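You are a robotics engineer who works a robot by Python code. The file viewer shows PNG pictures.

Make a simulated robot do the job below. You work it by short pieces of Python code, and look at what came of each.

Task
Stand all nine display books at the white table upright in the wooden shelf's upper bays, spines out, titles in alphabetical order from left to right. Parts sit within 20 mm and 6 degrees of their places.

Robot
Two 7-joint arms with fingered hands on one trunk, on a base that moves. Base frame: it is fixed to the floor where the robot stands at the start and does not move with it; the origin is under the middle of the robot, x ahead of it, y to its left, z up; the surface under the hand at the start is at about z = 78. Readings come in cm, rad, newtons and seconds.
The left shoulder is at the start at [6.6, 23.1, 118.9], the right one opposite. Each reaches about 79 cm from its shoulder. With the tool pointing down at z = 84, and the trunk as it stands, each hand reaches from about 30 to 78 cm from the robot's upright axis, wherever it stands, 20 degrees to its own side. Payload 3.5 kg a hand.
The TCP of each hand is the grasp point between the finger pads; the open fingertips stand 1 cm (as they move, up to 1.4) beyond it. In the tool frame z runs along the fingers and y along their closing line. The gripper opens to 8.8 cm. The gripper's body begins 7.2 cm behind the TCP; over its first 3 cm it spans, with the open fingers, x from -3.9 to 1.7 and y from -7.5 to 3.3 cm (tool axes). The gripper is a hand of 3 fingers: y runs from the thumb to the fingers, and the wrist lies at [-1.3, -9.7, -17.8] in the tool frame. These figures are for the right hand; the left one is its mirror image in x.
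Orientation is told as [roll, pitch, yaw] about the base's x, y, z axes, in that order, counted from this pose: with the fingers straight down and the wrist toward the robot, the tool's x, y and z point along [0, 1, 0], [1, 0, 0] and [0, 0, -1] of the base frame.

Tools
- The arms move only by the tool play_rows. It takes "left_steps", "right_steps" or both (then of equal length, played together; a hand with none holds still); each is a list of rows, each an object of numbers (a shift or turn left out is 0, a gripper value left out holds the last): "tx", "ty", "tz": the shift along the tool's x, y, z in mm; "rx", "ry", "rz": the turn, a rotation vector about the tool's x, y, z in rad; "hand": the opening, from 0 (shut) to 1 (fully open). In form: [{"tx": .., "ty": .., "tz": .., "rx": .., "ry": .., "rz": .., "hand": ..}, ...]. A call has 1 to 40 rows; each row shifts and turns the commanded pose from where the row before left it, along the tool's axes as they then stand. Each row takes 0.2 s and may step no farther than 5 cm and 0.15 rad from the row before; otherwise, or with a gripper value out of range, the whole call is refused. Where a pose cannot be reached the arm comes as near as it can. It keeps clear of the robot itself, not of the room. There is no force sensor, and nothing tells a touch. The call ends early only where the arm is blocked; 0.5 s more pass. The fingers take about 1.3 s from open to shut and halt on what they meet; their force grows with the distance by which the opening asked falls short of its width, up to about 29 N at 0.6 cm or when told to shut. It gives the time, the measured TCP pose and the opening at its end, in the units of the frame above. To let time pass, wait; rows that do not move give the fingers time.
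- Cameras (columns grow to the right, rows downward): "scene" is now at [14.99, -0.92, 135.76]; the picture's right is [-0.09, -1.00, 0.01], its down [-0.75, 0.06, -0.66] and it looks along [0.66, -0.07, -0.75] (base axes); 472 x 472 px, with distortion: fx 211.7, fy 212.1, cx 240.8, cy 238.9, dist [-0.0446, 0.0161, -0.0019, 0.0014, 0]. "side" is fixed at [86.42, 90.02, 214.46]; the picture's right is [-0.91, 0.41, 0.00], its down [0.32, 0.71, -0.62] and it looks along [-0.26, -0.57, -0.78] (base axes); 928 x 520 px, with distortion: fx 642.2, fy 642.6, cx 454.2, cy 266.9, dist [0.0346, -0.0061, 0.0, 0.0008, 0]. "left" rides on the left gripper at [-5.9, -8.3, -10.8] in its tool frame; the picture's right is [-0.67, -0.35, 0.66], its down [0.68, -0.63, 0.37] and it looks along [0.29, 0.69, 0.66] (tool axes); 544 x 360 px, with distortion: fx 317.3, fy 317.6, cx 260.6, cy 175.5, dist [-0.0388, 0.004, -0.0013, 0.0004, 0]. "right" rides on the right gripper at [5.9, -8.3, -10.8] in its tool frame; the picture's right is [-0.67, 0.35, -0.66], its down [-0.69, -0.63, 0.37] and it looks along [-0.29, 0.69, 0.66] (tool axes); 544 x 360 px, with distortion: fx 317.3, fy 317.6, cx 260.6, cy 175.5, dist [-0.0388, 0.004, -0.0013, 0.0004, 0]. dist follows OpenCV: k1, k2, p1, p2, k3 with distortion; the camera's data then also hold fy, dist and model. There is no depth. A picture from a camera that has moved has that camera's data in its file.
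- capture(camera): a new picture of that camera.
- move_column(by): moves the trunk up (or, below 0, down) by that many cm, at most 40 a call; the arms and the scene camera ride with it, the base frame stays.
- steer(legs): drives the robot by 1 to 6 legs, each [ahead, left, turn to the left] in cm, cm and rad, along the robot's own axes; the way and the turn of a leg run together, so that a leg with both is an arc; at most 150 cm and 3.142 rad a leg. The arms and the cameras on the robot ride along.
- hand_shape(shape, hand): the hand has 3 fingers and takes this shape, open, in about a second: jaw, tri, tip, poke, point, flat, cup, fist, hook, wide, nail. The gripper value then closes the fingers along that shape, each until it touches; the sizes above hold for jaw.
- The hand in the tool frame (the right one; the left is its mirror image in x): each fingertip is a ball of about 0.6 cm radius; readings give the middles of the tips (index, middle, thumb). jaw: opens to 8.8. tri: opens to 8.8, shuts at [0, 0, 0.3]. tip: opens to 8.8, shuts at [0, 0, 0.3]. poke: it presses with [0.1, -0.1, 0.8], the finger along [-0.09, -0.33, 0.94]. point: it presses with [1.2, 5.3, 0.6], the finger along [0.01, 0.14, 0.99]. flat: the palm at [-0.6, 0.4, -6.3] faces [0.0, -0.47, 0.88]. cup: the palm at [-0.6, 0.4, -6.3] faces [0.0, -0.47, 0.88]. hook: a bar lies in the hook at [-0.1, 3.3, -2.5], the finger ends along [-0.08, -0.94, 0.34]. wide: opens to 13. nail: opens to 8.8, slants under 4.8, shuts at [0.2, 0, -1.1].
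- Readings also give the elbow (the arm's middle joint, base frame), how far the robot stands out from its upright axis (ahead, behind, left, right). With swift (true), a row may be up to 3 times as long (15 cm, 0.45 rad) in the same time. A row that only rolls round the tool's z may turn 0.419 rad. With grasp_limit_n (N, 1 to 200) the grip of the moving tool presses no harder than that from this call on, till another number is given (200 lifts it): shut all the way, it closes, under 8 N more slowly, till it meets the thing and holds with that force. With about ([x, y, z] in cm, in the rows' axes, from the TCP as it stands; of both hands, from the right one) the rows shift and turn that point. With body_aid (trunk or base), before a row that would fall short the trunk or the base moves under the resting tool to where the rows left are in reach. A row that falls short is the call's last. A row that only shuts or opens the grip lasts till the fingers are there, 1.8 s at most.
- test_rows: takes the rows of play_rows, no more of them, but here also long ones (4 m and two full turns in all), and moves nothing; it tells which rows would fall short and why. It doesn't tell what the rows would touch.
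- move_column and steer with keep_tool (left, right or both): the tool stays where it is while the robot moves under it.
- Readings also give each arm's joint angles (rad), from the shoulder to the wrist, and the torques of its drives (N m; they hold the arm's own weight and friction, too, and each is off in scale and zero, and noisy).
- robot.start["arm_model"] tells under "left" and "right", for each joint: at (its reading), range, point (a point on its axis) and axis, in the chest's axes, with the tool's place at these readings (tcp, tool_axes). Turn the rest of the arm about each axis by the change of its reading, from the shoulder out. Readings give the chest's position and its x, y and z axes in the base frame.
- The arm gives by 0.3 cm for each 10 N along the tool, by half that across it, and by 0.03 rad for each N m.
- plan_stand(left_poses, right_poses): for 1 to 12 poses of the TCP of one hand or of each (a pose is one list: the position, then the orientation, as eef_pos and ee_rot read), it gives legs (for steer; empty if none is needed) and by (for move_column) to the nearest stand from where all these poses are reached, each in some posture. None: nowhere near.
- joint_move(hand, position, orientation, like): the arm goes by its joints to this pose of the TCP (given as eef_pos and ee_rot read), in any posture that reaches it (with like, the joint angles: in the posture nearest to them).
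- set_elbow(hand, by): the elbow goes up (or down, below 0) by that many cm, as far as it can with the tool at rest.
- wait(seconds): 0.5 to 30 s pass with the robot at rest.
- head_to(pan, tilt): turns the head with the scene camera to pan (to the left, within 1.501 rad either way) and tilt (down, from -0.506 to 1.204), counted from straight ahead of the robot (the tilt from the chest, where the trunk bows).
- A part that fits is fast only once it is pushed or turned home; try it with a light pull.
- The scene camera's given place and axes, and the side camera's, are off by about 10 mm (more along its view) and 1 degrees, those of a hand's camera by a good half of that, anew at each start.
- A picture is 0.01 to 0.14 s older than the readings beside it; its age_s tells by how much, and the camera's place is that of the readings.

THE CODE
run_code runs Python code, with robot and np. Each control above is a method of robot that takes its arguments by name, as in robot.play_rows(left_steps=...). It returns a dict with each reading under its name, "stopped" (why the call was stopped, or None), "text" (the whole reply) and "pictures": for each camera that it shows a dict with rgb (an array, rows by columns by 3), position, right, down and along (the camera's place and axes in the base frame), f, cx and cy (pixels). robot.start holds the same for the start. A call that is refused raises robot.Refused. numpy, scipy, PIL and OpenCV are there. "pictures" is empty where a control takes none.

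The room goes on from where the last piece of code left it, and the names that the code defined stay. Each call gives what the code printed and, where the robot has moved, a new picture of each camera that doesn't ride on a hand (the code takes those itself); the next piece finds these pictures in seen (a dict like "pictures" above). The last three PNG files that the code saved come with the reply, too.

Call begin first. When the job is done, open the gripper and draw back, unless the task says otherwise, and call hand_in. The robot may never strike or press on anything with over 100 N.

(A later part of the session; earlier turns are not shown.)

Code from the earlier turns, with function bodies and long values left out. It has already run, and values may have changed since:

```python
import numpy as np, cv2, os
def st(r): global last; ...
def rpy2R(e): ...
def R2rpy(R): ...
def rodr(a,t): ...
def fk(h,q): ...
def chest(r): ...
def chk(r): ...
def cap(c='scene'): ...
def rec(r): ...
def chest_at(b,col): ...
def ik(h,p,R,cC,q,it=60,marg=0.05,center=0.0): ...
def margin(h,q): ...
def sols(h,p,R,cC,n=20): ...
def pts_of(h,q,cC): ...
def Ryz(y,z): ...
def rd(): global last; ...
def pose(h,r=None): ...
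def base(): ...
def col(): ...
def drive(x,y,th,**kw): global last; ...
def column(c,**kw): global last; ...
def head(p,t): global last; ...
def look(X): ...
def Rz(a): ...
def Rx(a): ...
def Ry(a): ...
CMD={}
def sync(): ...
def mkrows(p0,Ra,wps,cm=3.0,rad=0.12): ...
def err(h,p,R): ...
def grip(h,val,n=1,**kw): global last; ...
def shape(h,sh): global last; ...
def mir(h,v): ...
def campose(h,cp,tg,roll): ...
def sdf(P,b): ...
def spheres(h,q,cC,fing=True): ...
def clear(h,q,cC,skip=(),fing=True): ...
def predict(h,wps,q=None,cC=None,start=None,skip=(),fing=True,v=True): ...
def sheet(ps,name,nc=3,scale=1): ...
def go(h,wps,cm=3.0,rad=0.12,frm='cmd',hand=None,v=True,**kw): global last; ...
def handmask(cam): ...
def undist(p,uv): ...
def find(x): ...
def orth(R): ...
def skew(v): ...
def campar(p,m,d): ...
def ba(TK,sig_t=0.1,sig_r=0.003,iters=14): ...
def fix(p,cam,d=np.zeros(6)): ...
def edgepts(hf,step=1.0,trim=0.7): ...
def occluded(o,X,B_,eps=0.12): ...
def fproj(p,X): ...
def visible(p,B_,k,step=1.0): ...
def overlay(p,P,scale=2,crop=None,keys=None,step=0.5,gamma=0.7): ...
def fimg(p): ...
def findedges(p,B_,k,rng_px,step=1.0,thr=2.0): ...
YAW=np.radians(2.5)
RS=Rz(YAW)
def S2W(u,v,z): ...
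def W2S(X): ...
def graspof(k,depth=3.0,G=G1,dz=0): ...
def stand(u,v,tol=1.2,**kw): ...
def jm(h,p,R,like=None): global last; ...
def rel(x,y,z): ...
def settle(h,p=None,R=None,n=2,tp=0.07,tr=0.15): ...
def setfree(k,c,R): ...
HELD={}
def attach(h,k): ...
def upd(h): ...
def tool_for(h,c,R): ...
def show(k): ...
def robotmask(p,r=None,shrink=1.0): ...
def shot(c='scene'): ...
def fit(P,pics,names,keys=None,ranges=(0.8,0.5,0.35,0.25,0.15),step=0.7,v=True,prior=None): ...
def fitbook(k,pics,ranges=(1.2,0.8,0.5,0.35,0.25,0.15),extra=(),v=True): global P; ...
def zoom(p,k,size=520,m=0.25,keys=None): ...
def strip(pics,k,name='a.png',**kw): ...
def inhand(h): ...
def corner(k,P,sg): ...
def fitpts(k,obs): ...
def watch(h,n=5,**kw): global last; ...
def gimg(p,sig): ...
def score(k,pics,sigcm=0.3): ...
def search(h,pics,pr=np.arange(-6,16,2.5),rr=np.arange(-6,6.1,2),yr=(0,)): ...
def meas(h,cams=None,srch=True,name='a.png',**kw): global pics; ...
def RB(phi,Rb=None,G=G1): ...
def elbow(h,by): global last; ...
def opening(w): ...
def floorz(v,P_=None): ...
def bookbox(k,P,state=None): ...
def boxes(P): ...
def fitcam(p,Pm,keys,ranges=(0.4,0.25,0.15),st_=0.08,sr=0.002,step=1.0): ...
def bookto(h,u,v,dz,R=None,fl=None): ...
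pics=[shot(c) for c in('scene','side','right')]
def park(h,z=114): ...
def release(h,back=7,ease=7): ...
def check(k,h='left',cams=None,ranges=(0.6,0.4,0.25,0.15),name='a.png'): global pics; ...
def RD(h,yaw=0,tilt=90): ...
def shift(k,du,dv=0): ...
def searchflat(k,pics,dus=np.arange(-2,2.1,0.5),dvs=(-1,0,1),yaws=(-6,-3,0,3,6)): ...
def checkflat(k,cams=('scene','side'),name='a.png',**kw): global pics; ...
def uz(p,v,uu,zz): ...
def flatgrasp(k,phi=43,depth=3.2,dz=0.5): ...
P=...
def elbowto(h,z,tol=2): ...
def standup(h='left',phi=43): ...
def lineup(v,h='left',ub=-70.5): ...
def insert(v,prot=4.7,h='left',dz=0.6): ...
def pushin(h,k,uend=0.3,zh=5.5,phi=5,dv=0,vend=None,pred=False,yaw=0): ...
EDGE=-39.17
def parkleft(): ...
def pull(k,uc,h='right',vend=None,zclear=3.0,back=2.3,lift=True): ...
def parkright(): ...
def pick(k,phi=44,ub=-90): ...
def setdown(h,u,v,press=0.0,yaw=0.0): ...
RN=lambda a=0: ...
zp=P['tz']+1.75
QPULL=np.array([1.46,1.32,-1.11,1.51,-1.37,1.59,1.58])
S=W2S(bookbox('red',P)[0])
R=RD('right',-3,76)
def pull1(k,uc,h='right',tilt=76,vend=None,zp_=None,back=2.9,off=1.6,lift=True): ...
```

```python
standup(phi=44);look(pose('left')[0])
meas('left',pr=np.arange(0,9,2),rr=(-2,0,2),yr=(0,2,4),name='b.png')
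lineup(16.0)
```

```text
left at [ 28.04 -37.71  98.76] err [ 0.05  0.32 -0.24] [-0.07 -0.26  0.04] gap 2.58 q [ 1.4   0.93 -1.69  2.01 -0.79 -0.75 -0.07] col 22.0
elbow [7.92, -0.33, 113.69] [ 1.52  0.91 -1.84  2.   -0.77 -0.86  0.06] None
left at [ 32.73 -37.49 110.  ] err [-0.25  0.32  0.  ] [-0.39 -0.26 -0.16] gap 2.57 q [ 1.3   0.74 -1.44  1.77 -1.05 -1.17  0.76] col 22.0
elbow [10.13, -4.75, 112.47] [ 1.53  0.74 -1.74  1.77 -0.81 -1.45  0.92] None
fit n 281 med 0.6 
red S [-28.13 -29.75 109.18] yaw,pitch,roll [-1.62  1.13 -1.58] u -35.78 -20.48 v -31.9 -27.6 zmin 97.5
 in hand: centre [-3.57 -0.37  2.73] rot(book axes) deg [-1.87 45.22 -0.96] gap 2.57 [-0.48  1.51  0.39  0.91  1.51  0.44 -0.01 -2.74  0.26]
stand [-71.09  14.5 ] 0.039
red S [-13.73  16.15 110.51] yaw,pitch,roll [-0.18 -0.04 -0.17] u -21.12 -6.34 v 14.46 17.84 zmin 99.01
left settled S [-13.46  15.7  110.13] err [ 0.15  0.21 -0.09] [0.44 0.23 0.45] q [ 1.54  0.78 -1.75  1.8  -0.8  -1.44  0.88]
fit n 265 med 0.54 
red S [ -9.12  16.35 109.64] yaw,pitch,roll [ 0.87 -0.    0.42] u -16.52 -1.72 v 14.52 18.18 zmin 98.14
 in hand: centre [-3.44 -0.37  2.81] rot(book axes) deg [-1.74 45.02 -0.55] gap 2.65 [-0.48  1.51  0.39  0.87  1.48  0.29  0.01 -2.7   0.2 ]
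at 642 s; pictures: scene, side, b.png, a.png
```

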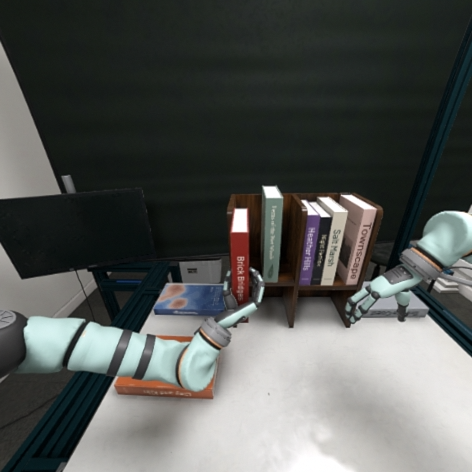

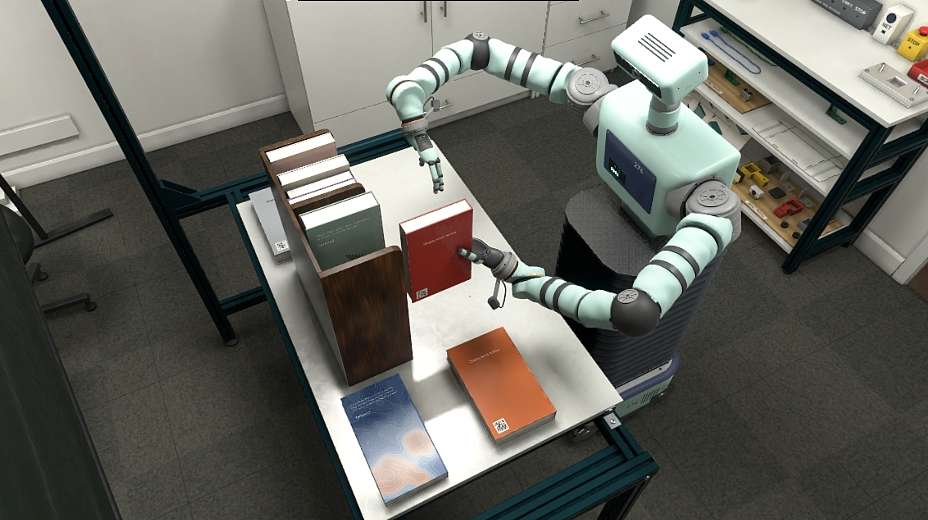

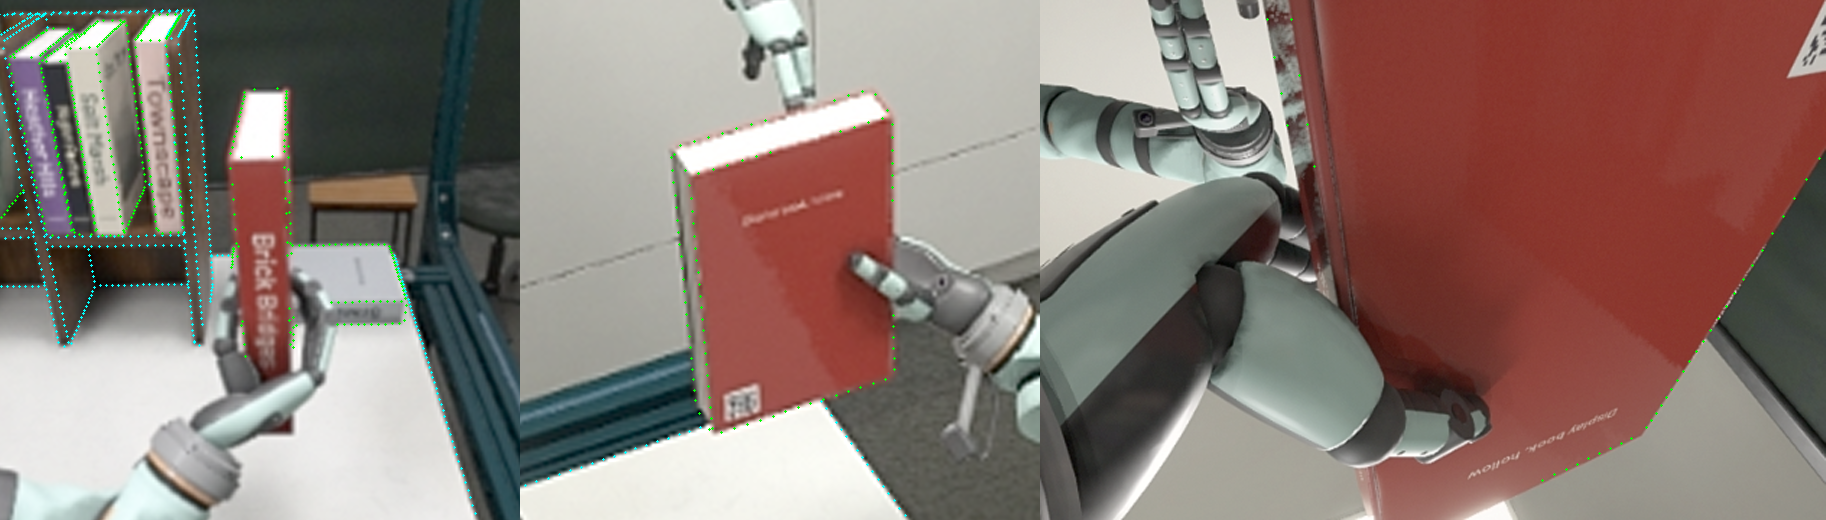

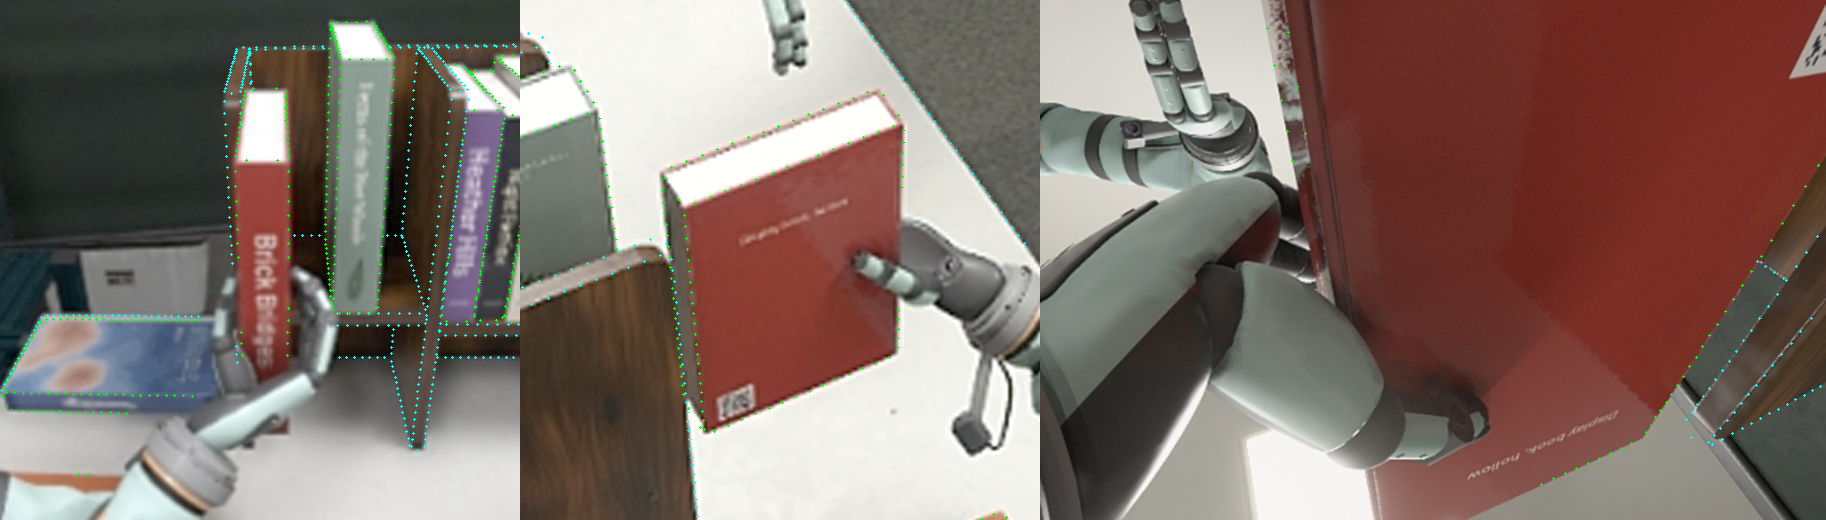

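```python
u=insert(16.0,prot=4.7)
CMD['left']=pose('left');go('left',bookto('left',u,16.75,0.35,RS@Rz(np.radians(0.8))),cm=0.3,rad=0.03);
meas('left',srch=False,name=None)
setdown('left',u,16.8,0,0.8)
release('left');check('red',ranges=(0.6,0.4,0.25,0.15))
```

```text
left settled S [-12.77  15.53 109.81] err [ 0.01 -0.   -0.08] [-0.2  -0.25  0.23] q [ 1.53  0.76 -1.74  1.75 -0.83 -1.43  0.92]
left at [ 61.65   9.25 109.77] err [-0.03 -0.08  0.08] [-0.16  0.09  0.24] gap 2.59 q [ 1.56  0.58 -1.74  1.2  -0.99 -1.28  1.26] col 21.9
fit n 187 med 0.34 
red S [  2.6   15.87 109.05] yaw,pitch,roll [-0.35  0.39 -0.97] u -4.86 10.07 v 14.0 17.75 zmin 97.49
 in hand: centre [-3.61 -0.31  2.59] rot(book axes) deg [-2.74 45.31 -0.8 ] gap 2.59 [-0.48  1.51  0.39  0.87  1.48  0.29  0.01 -2.7   0.2 ]
left at [ 61.76  10.15 109.71] err [0.07 0.12 0.03] [ 0.15 -0.2  -0.31] gap 2.61 q [ 1.57  0.59 -1.77  1.19 -0.98 -1.29  1.26] col 21.9
fit n 179 med 0.45 
red S [  2.79  16.72 108.99] yaw,pitch,roll [-0.16  0.34 -0.26] u -4.66 10.24 v 15.01 18.43 zmin 97.44
 in hand: centre [-3.67 -0.18  2.58] rot(book axes) deg [-3.37 45.85 -1.27] gap 2.61 [-0.48  1.51  0.39  0.99  1.49  0.34  0.05 -2.65  0.11]
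left settled S [ -1.65  16.37 109.69] err [ 0.08  0.03 -0.01] [ 0.14  0.14 -0.1 ] q [ 1.57  0.6  -1.77  1.2  -0.97 -1.29  1.23]
red S [  2.63  16.78 108.67] yaw,pitch,roll [0.7  0.13 0.15] u -4.79 10.05 v 15.02 18.53 zmin 97.15
left gap 5.14 [-0.52  3.07  0.27  1.05  3.1   0.4   0.04 -3.19  0.28] None
left at [ 54.58  10.03 109.53] err [-0.07  0.19  0.28] [-0.1  -0.06 -0.12] gap 5.1 q [ 1.57  0.77 -1.74  1.68 -0.77 -1.3   0.95] col 21.9
fit n 284 med 0.54 
red S [  2.65  16.65 108.66] yaw,pitch,roll [-1.01  0.    0.  ] u -4.75 10.06 v 14.89 18.42 zmin 97.16
at 654 s; pictures: scene, side, b.png, a.png
```

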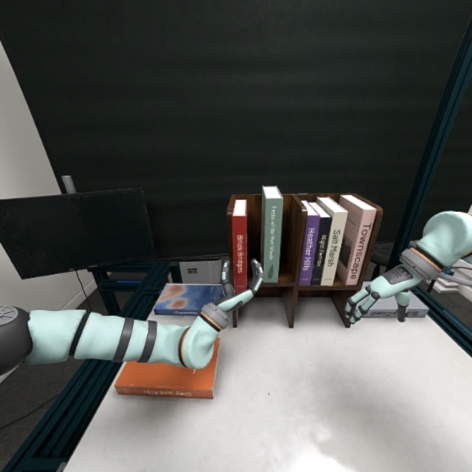

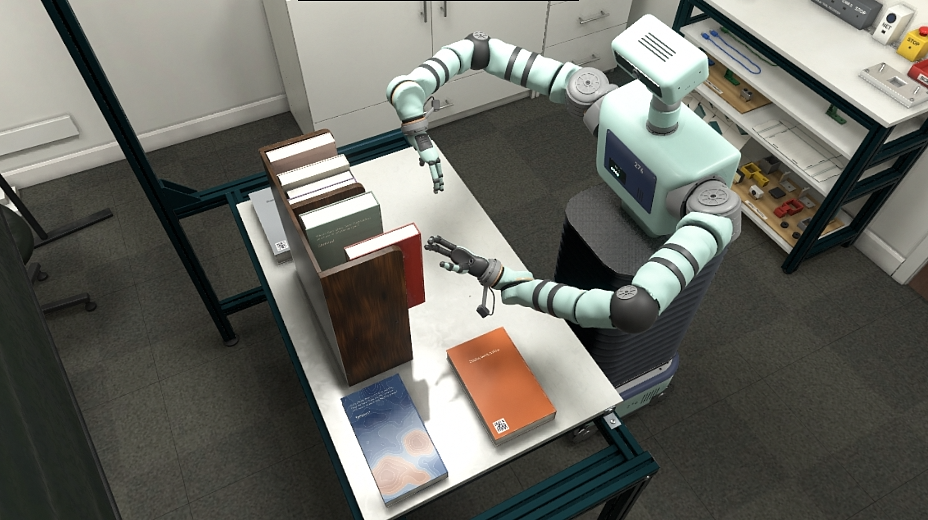

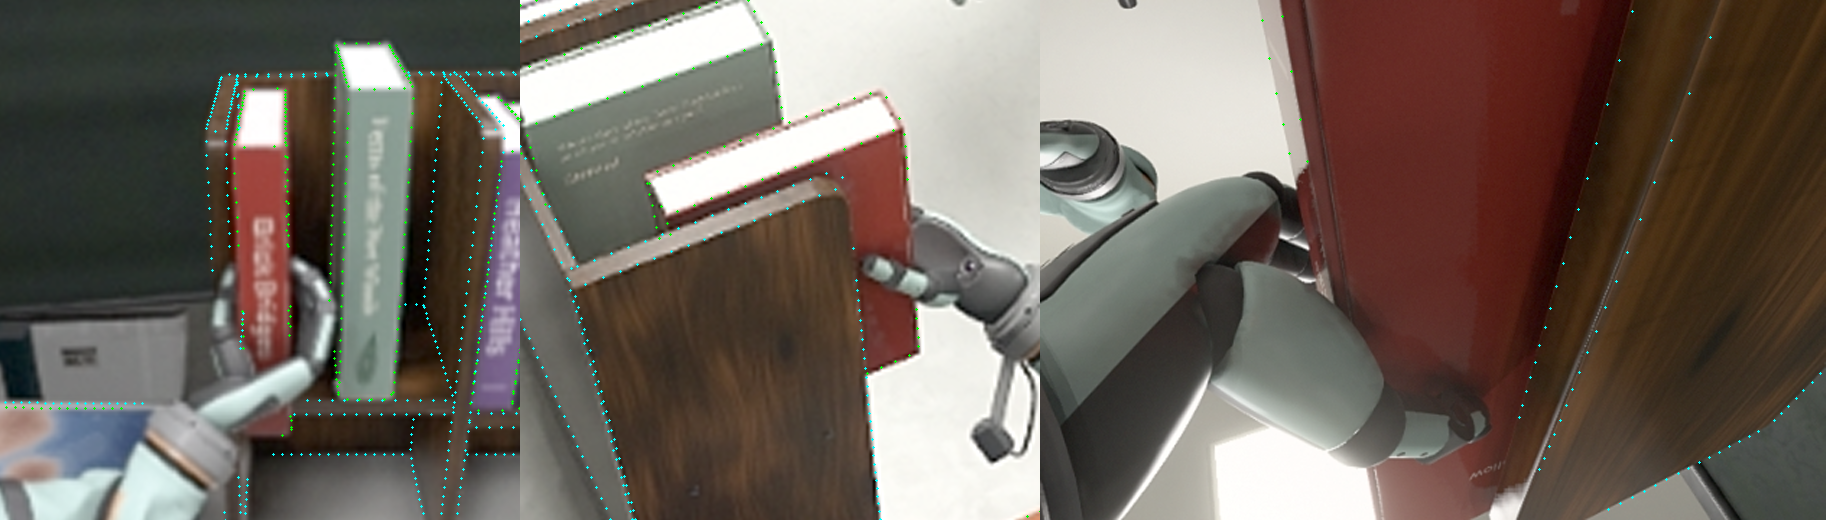

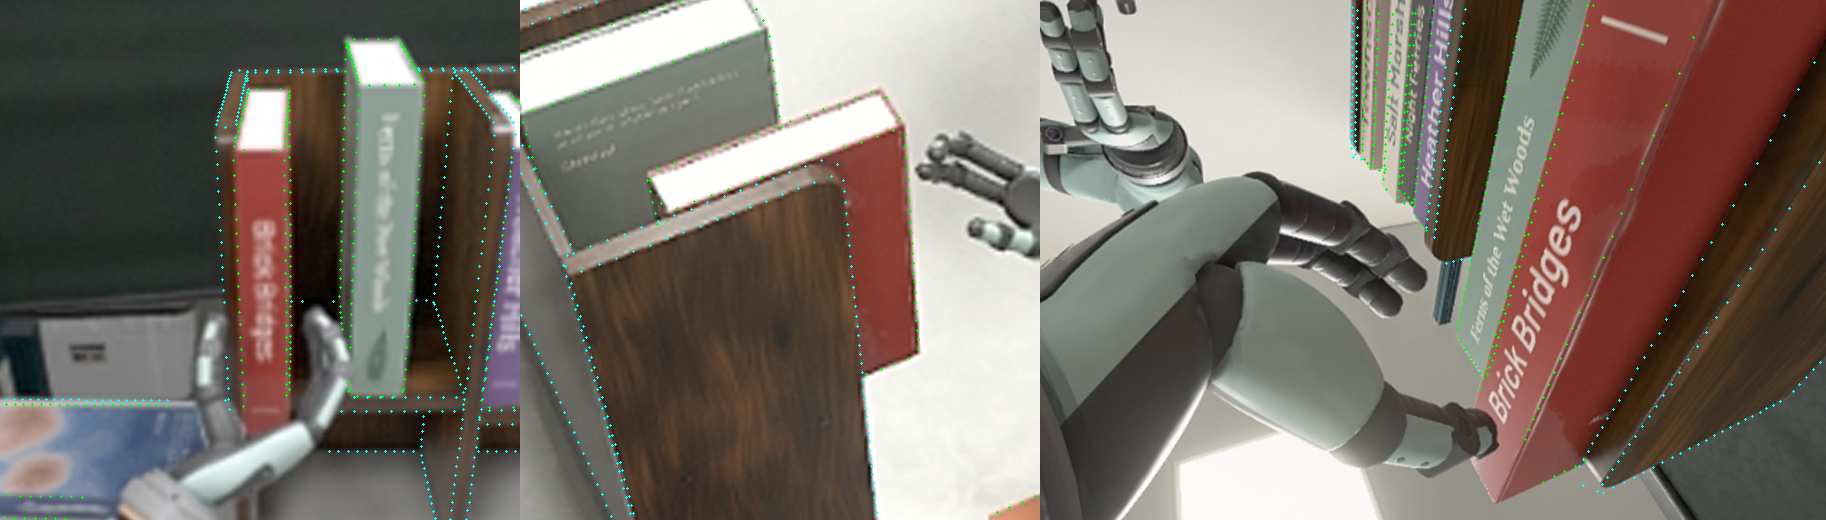

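```python
pushin('left','red',uend=0.35,dv=-0.3,vend=17.1,yaw=2);check('red');fitbook('green',pics,ranges=(0.3,0.2,0.15))
```

```text
left gap 0.71 [-0.56  0.89  0.39  1.01  0.93  0.31  0.01 -1.04  0.24] None
left settled S [ -8.1   16.51 102.64] err [ 0.03  0.03 -0.02] [-0.12  0.11  0.07] q [ 1.61  0.82 -1.73  1.81 -0.34 -1.03  0.93]
left at [ 62.78  10.55 102.69] err [ 0.27 -0.09  0.03] [-0.12  0.11  0.07] gap 0.75 q [ 1.63  0.73 -1.72  1.48 -0.52 -0.8   1.06] col 21.9
fit n 246 med 0.67 
red S [  7.76  16.67 108.66] yaw,pitch,roll [-0.48  0.    0.  ] u 0.37 15.15 v 14.98 18.37 zmin 97.16
fit n 306 med 0.41 
green S [  7.72   7.86 110.07] yaw,pitch,roll [0.05 0.   0.  ] u 0.15 15.29 v 5.64 10.09 zmin 97.16
at 662 s; pictures: scene, side, a.png
```

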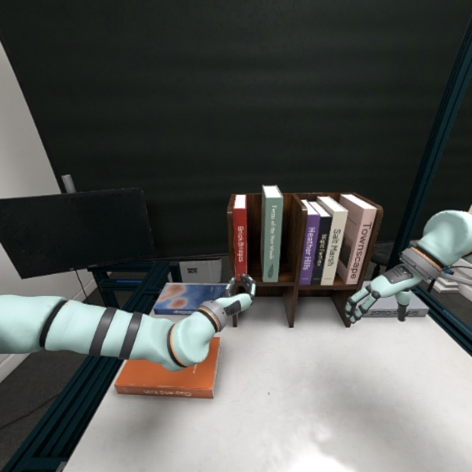

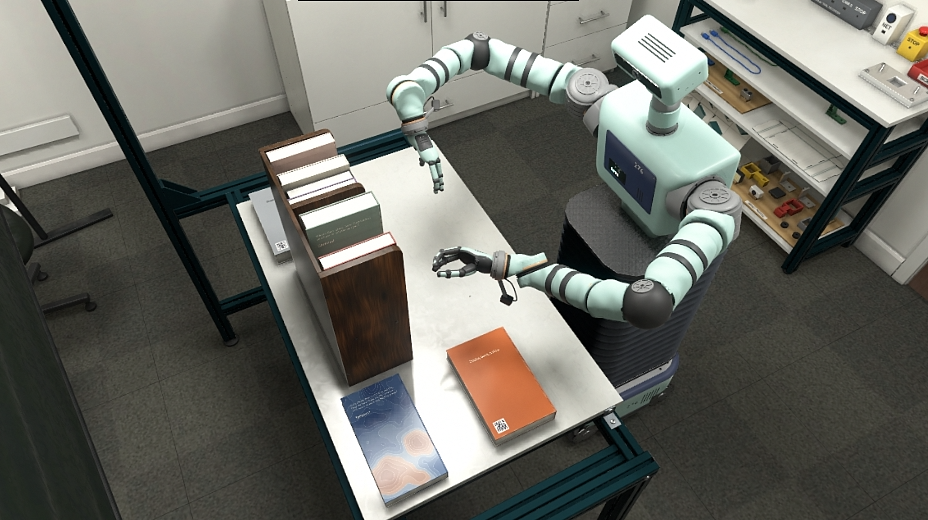

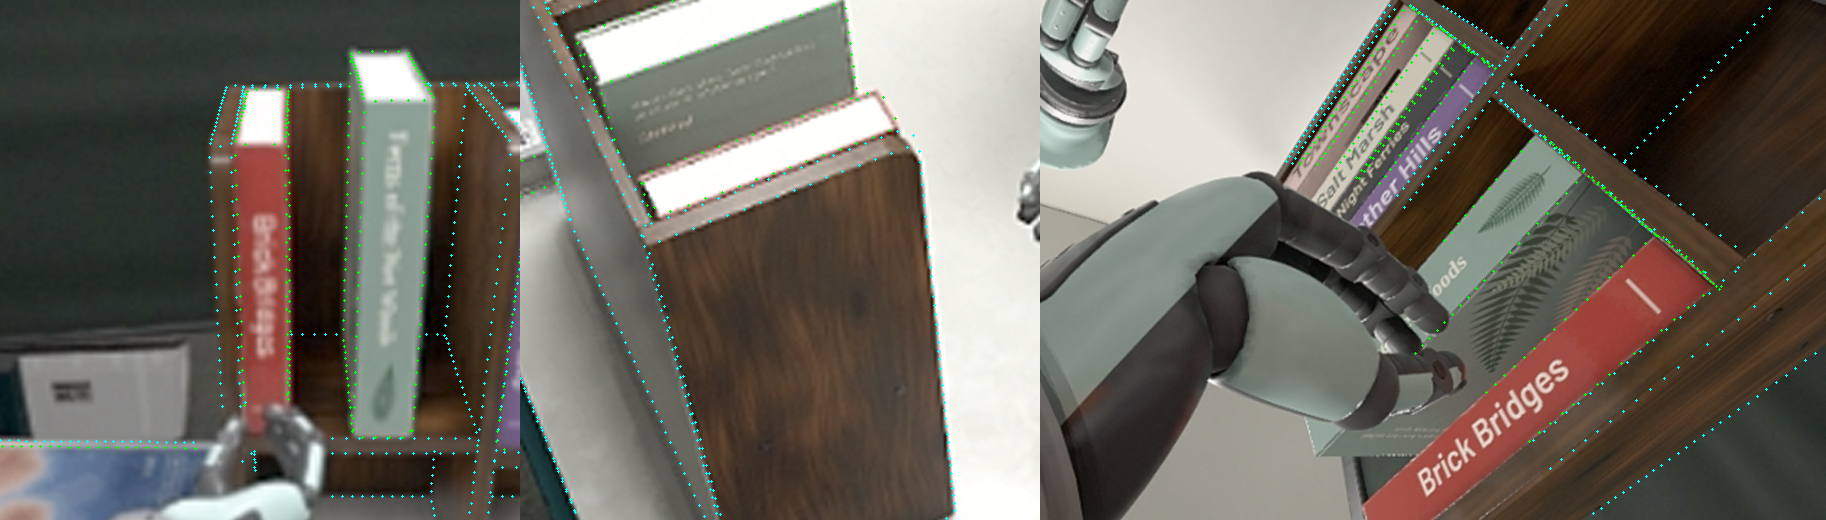

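```python
parkleft();stand(-74,43);stand(-67.5,43)
look(S2W(-15,35,80));checkflat('orange',name=None,dus=(0,),dvs=(0,),yaws=(0,))
S=W2S(bookbox('orange',P)[0]);R=RD('right',-3,76)
_=predict('right',[(S2W(-5.6,S[1],90),R),(S2W(-4.1,S[1],85),R),(S2W(-4.1,S[1],zp),R),(S2W(-19,S[1]-2,zp),R)],skip=('books','table'))
pull1('orange',-28,vend=34)
stand(-78,37);look(S2W(-30,33,80));go('right',(rel(53,-20,100),RD('right')),cm=3,v=False)
checkflat('orange',dus=(-1,-0.5,0,0.5,1),dvs=(-0.5,0.5,1.5),yaws=(-4,-2,0,2,4),name='b.png')
pull('orange',EDGE-5.2+P['orange.W']/2);parkright()
checkflat('orange',dus=(-0.5,0,0.5),dvs=(0,),yaws=(-2,0,2))
```

```text
left parked [ 1.56  1.61 -1.79  2.28 -0.95 -1.    1.2 ]
stand [-73.9   44.01] 0.048
stand [-67.69  43.09] 0.04
fit n 328 med 0.33 
orange S [-14.78  35.96  79.91] yaw,pitch,roll [-0.89  0.   90.  ] u -22.73 -6.83 v 23.38 48.54 zmin 77.97
  -> [56.93 29.58 90.  ] e 0.0 marg 0.98 q6 1.05 (5.3, 'wrist', 'shelf') [ 1.4   0.7  -1.18  1.17 -1.63  1.05  1.85]
  -> [58.42 29.65 85.  ] e 0.0 marg 0.94 q6 1.02 (4.5, 'wrist', 'shelf') [ 1.34  0.59 -1.17  0.97 -1.59  1.02  1.7 ]
  -> [58.42 29.65 79.72] e 0.0 marg 0.79 q6 0.97 (4.5, 'wrist', 'shelf') [ 1.28  0.5  -1.16  0.83 -1.56  0.97  1.58]
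  -> [43.63 27.   79.72] e 0.01 marg 0.65 q6 0.73 (7.3, 'wrist', 'shelf') [ 1.11  0.92 -1.29  1.75 -1.97  0.73  2.35]
right settled S [-4.02 35.92 84.89] err [ 0.1  -0.04  0.04] [ 0.23 -0.04 -0.36] q [ 1.34  0.6  -1.17  1.   -1.61  1.01  1.74]
right at [44.01 27.1  79.81] err [ 0.02  0.05 -0.01] [ 0.06  0.02 -0.22] gap 7.93 q [ 1.09  0.91 -1.25  1.75 -1.98  0.77  2.33] col 22.1
stand [-78.01  36.68] 0.047
fit n 329 med 0.27 
orange S [-27.96  34.1   79.91] yaw,pitch,roll [-0.32  0.   90.  ] u -35.79 -20.13 v 21.59 46.6 zmin 77.97
right settled S [-17.99  34.09  84.83] err [-0.09 -0.01 -0.02] [ 0.17 -0.06 -0.07] q [ 1.39  0.51 -1.21  0.92 -1.54  1.2   1.77]
right at [34.56 26.81 79.64] err [-0.3   0.06 -0.08] [0.17 0.   0.01] gap 8.04 q [ 1.22  0.69 -1.28  1.47 -1.72  0.94  2.2 ] col 22.1
right parked [ 1.42  1.35 -1.06  1.58 -1.38  1.58  1.63]
fit n 306 med 0.39 
orange S [-36.96  34.08  79.91] yaw,pitch,roll [ 0.31  0.   90.  ] u -44.79 -29.13 v 21.58 46.59 zmin 77.97
at 704 s; pictures: scene, side, b.png, a.png
```

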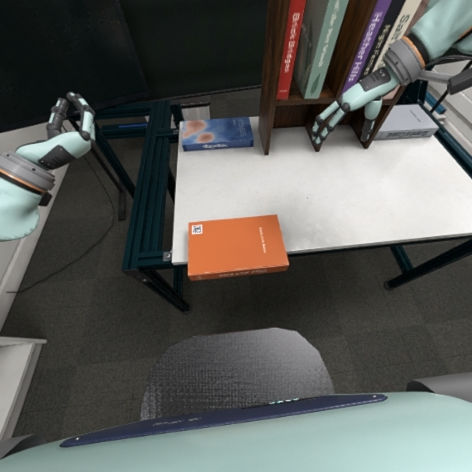

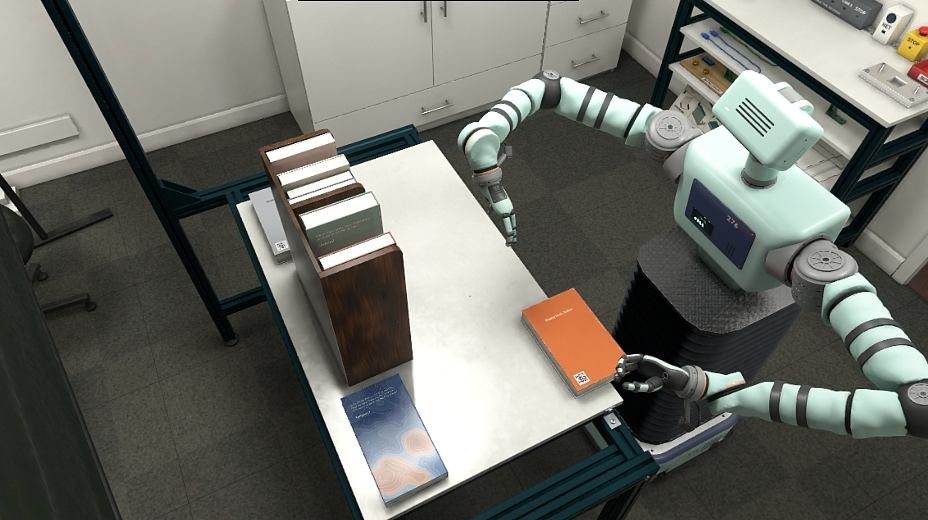

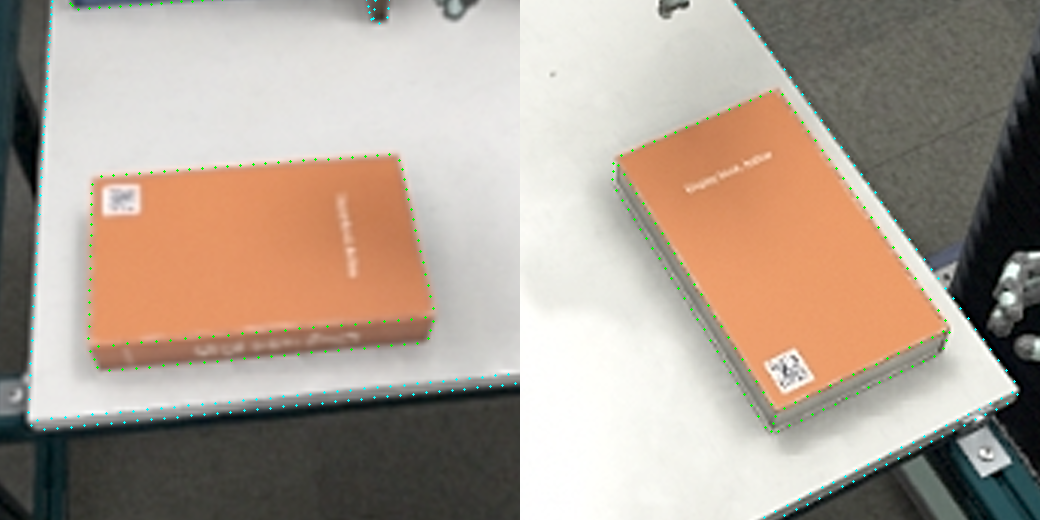

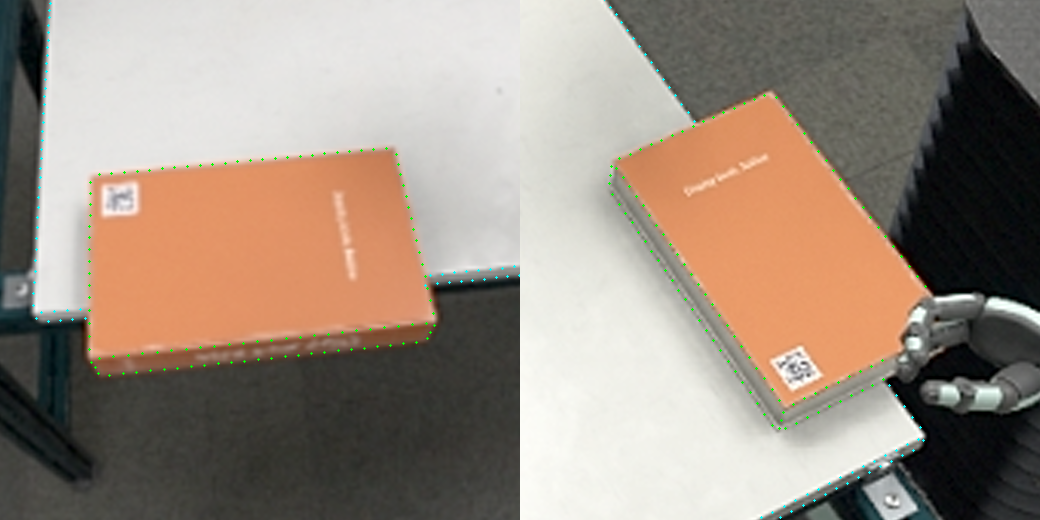

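```python
pick('orange',40)
```

```text
stand [-90.19  34.21] 0.045
depth 3.2
left settled S [-48.15  33.65  79.87] err [-0.13  0.08 -0.04] [-0.02 -0.1   0.48] q [ 1.55  0.5  -2.19  2.07  0.16 -1.32 -0.61]
fit n 392 med 0.55 
orange S [-36.89  34.07  79.91] yaw,pitch,roll [ 0.27  0.   90.  ] u -44.71 -29.07 v 21.57 46.56 zmin 77.97
left settled S [-41.55  33.63  79.63] err [-0.11  0.08 -0.13] [ 0.16  0.03 -0.1 ] q [ 1.63  0.5  -2.22  1.88  0.07 -1.04 -0.61]
left gap 3.4 [-0.5   2.08  0.41  0.99  2.03  0.32 -0.05 -2.83  0.3 ] None
717.1 3.19 [-0.63  2.    0.34  0.98  2.11  0.3  -0.05 -2.83  0.3 ] [-0.22 -0.31 -0.04]
717.4 3.18 [-0.63  2.    0.34  0.98  2.11  0.3  -0.05 -2.83  0.3 ] [-0.41 -0.37 -0.04]
left at [21.11 25.58 81.75] err [-0.11 -0.02 -0.01] [ 0.25 -0.11 -0.1 ] gap 3.2 q [ 1.68  0.53 -2.21  1.94  0.11 -1.05 -0.63] col 22.1
719.1 3.2 [-0.63  2.    0.34  0.87  2.02  0.38 -0.03 -2.69  0.26] [-0.69 -0.61 -0.13]
fit n 308 med 0.29 
orange S [-36.9   34.02  81.93] yaw,pitch,roll [-0.82  1.73 88.98] u -44.89 -28.91 v 21.42 46.63 zmin 79.54
 in hand: centre [-3.35 -0.17  3.25] rot(book axes) deg [-1.79 38.85 -1.37] gap 3.2 [-0.63  2.    0.34  0.87  2.02  0.38 -0.03 -2.69  0.26]
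at 719 s; pictures: scene, side, b.png, a.png
```

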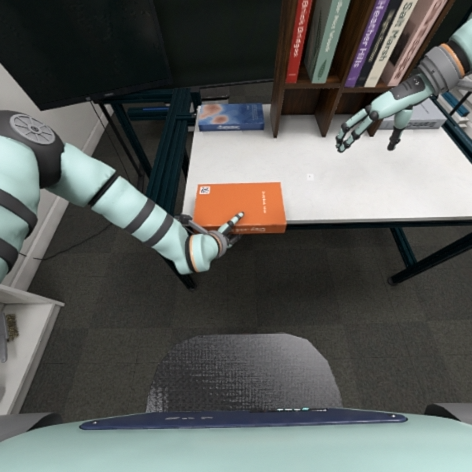

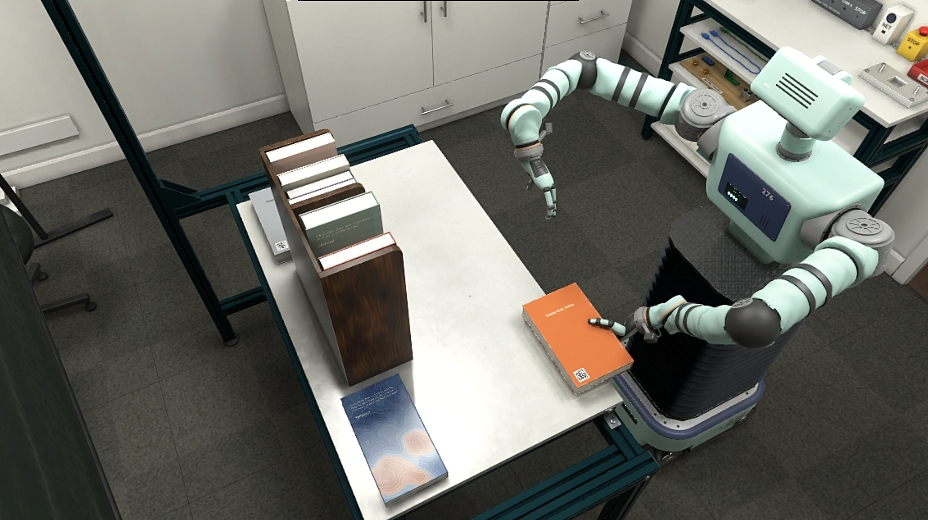

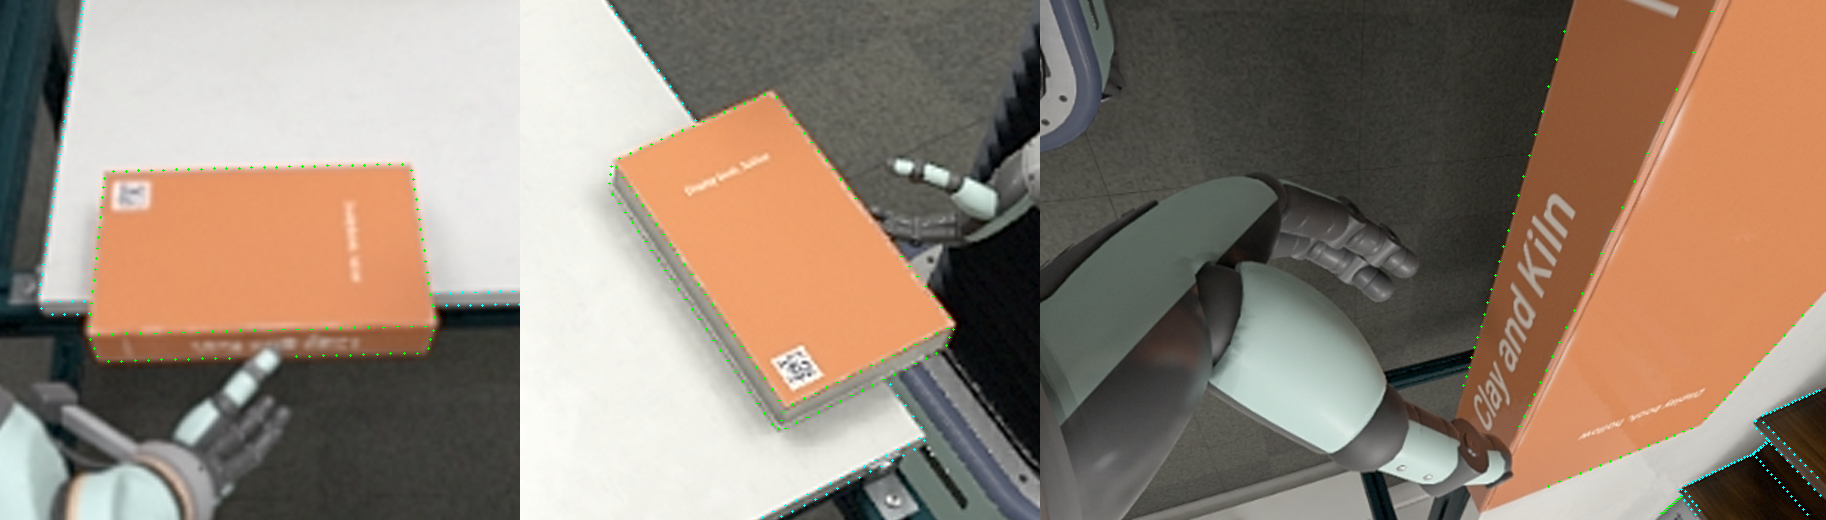

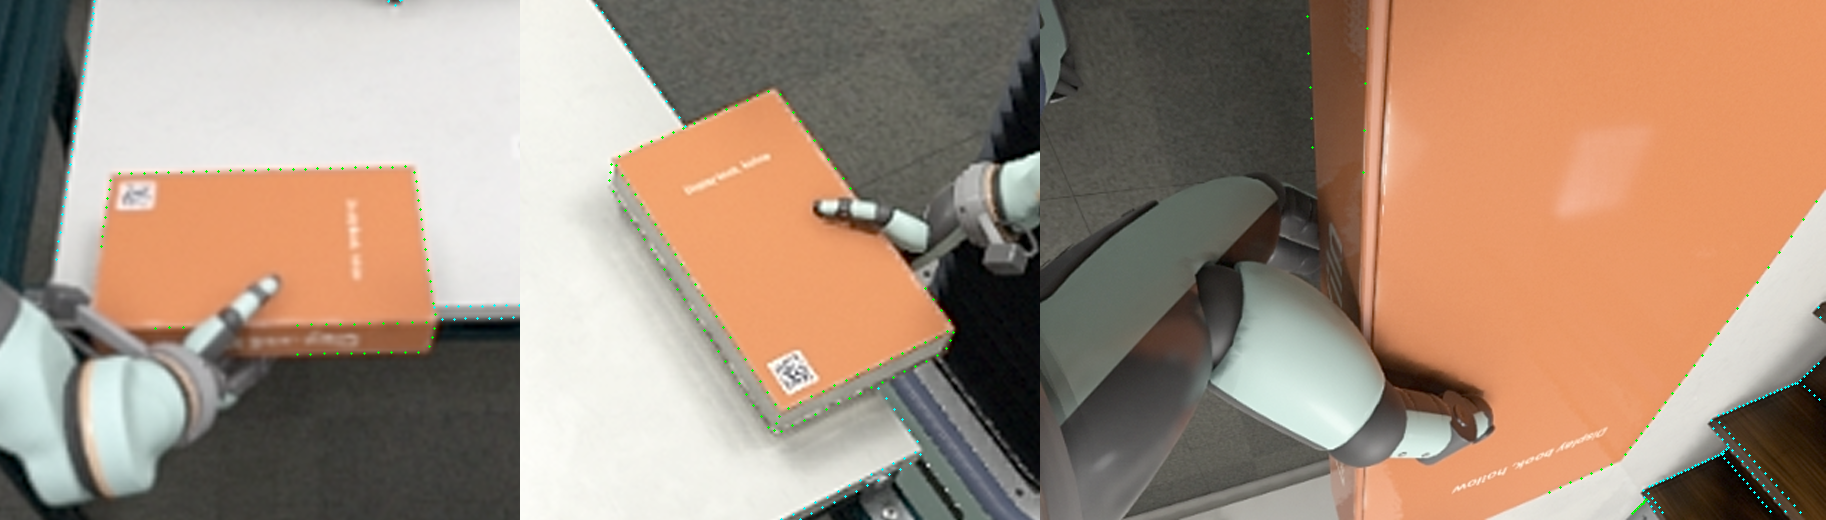

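```python
standup(phi=40);look(pose('left')[0])
meas('left',pr=np.arange(0,9,2),rr=(-2,0,2),yr=(0,2,4),name='b.png')
VO=12.6
lineup(VO)
```

```text
left at [25.01 25.81 98.96] err [-0.2   0.03 -0.04] [-0.13 -0.21  0.03] gap 3.28 q [ 1.47  0.9  -1.75  2.04 -0.62 -0.84 -0.08] col 22.1
left at [ 30.01  25.98 109.8 ] err [-0.2  -0.01 -0.2 ] [ 0.13 -0.46  0.01] gap 3.25 q [ 1.23  0.73 -1.33  1.8  -1.03 -1.04  0.65] col 22.1
elbow [6.87, 59.1, 112.7] [ 1.53  0.74 -1.72  1.79 -0.76 -1.4   0.89] None
fit n 282 med 0.44 
orange S [-28.05  33.77 109.04] yaw,pitch,roll [ 0.    2.95 -1.08] u -36.44 -19.65 v 31.59 35.94 zmin 96.16
 in hand: centre [-3.59 -0.27  3.03] rot(book axes) deg [-1.25 43.41  0.48] gap 3.25 [-0.48  2.03  0.46  0.87  2.02  0.38  0.01 -2.73  0.16]
stand [-69.43  11.21] 0.041
orange S [-12.25  12.46 111.73] yaw,pitch,roll [-0.13 -0.31 -0.05] u -20.08 -4.41 v 10.49 14.43 zmin 99.22
left settled S [-14.28  12.32 111.06] err [-0.05  0.   -0.08] [ 0.06  0.15 -0.24] q [ 1.54  0.83 -1.73  1.91 -0.78 -1.42  0.84]
fit n 281 med 0.33 
orange S [ -9.55  12.59 110.41] yaw,pitch,roll [-0.35  0.33 -0.5 ] u -17.4 -1.71 v 10.5 14.69 zmin 97.88
 in hand: centre [-3.7  -0.27  2.98] rot(book axes) deg [-1.73 43.6   0.54] gap 3.3 [-0.65  2.03  0.34  0.87  2.02  0.38  0.02 -2.82  0.36]
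at 738 s; pictures: scene, side, b.png, a.png
```

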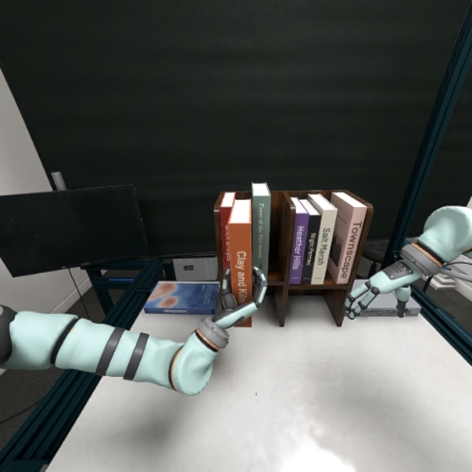

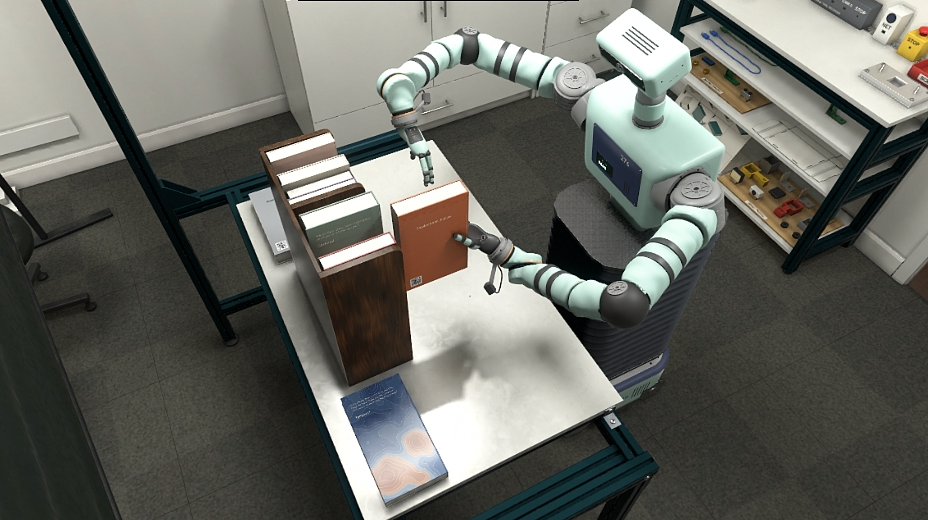

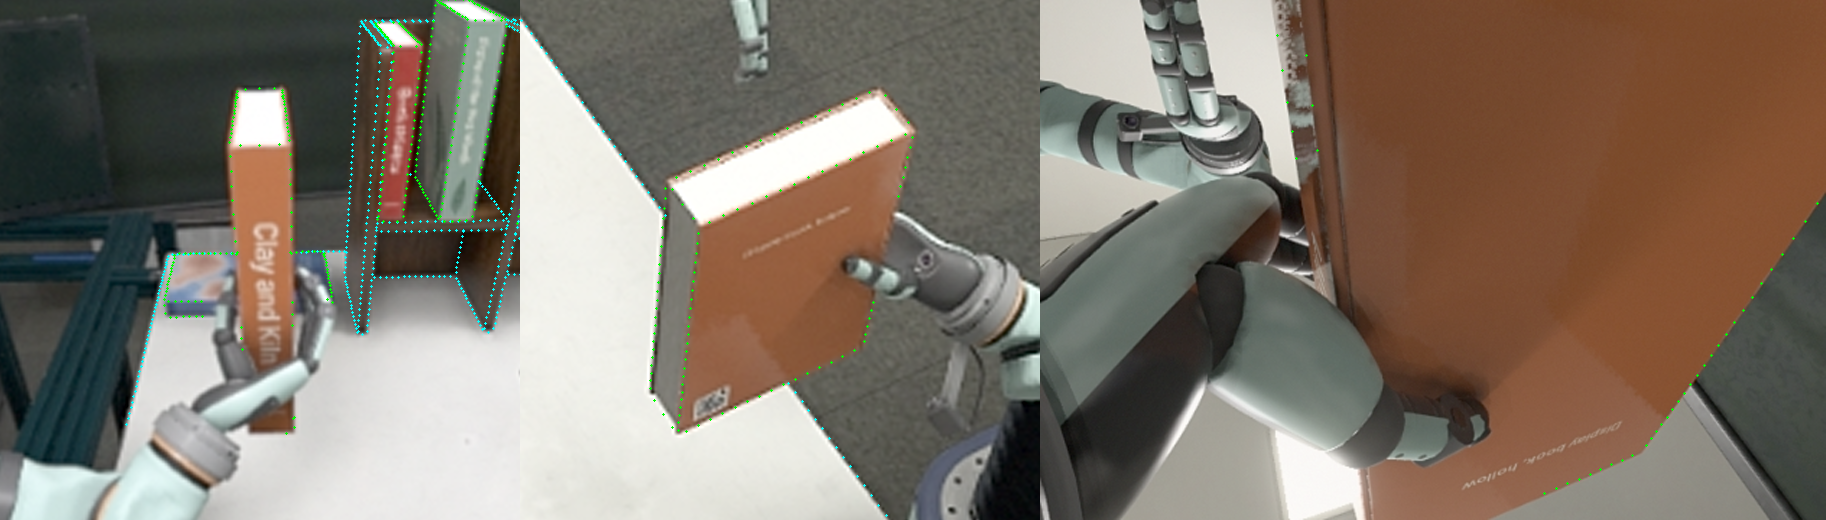

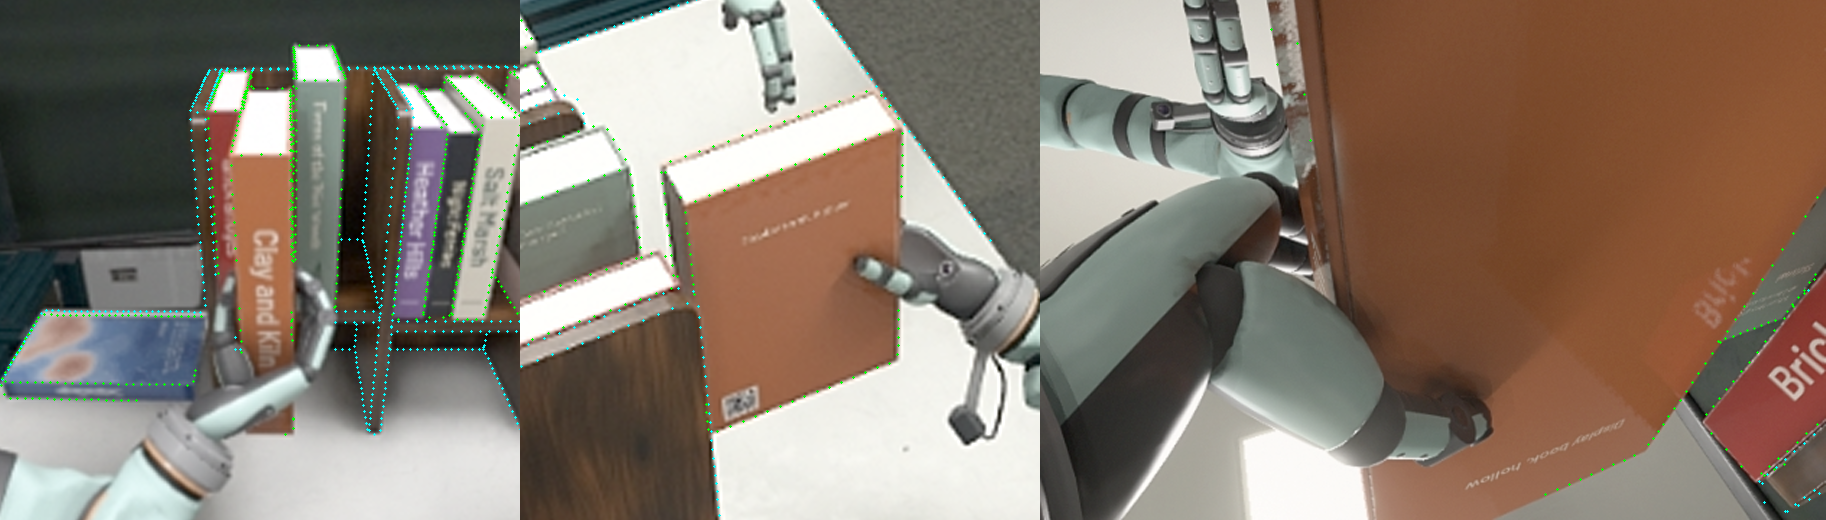

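```python
def enter(v,h='left',dz=0.8,depth=2.2):
    k=HELD[h][0];W=P[k+'.W']/2
    go(h,bookto(h,-W-1.0,v,dz),cm=0.6,rad=0.03,v=False);settle(h,n=2)
    meas(h,srch=False,name=None)
    c,R,hf=bookbox(k,P);far=[W2S(c+R@(hf*np.array([1,0,d])))[1]-v for d in(-1,1)];print('far edge offsets',np.round(far,2))
    if max(np.abs(far))>0.2:
        CMD[h]=pose(h);go(h,bookto(h,-W-1.0,v,dz),cm=0.6,rad=0.03,v=False);upd(h)
        c,R,hf=bookbox(k,P);far=[W2S(c+R@(hf*np.array([1,0,d])))[1]-v for d in(-1,1)];print('far edge offsets',np.round(far,2))
    assert max(np.abs(far))<0.36
    p,R=CMD[h];go(h,(p+RS@[1+depth,0,0],R),cm=0.4);meas(h,srch=False)
enter(VO)
```

```text
left settled S [-13.56  12.38 111.2 ] err [-0.09  0.07  0.16] [-0.38 -0.2  -0.42] q [ 1.54  0.82 -1.73  1.89 -0.8  -1.41  0.86]
fit n 265 med 0.27 
orange S [ -8.98  12.64 110.48] yaw,pitch,roll [-0.58 -0.05 -0.37] u -16.77 -1.19 v 10.54 14.74 zmin 98.0
 in hand: centre [-3.69 -0.27  2.81] rot(book axes) deg [-1.78 43.73  0.38] gap 3.3 [-0.65  2.03  0.34  0.87  2.02  0.38  0.02 -2.82  0.36]
far edge offsets [-0.12  0.04]
left at [ 53.21   5.68 111.26] err [-0.08 -0.06  0.22] [-0.34  0.21 -0.24] gap 3.3 q [ 1.57  0.79 -1.74  1.76 -0.82 -1.37  0.94] col 22.0
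fit n 256 med 0.52 
orange S [ -5.75  12.47 110.53] yaw,pitch,roll [-0.4  -0.03 -0.41] u -13.54 2.03 v 10.39 14.55 zmin 98.05
 in hand: centre [-3.7  -0.21  2.84] rot(book axes) deg [-1.86 43.34  0.42] gap 3.3 [-0.65  2.03  0.34  0.87  2.02  0.38  0.02 -2.82  0.36]
at 742 s; pictures: scene, side, a.png
```

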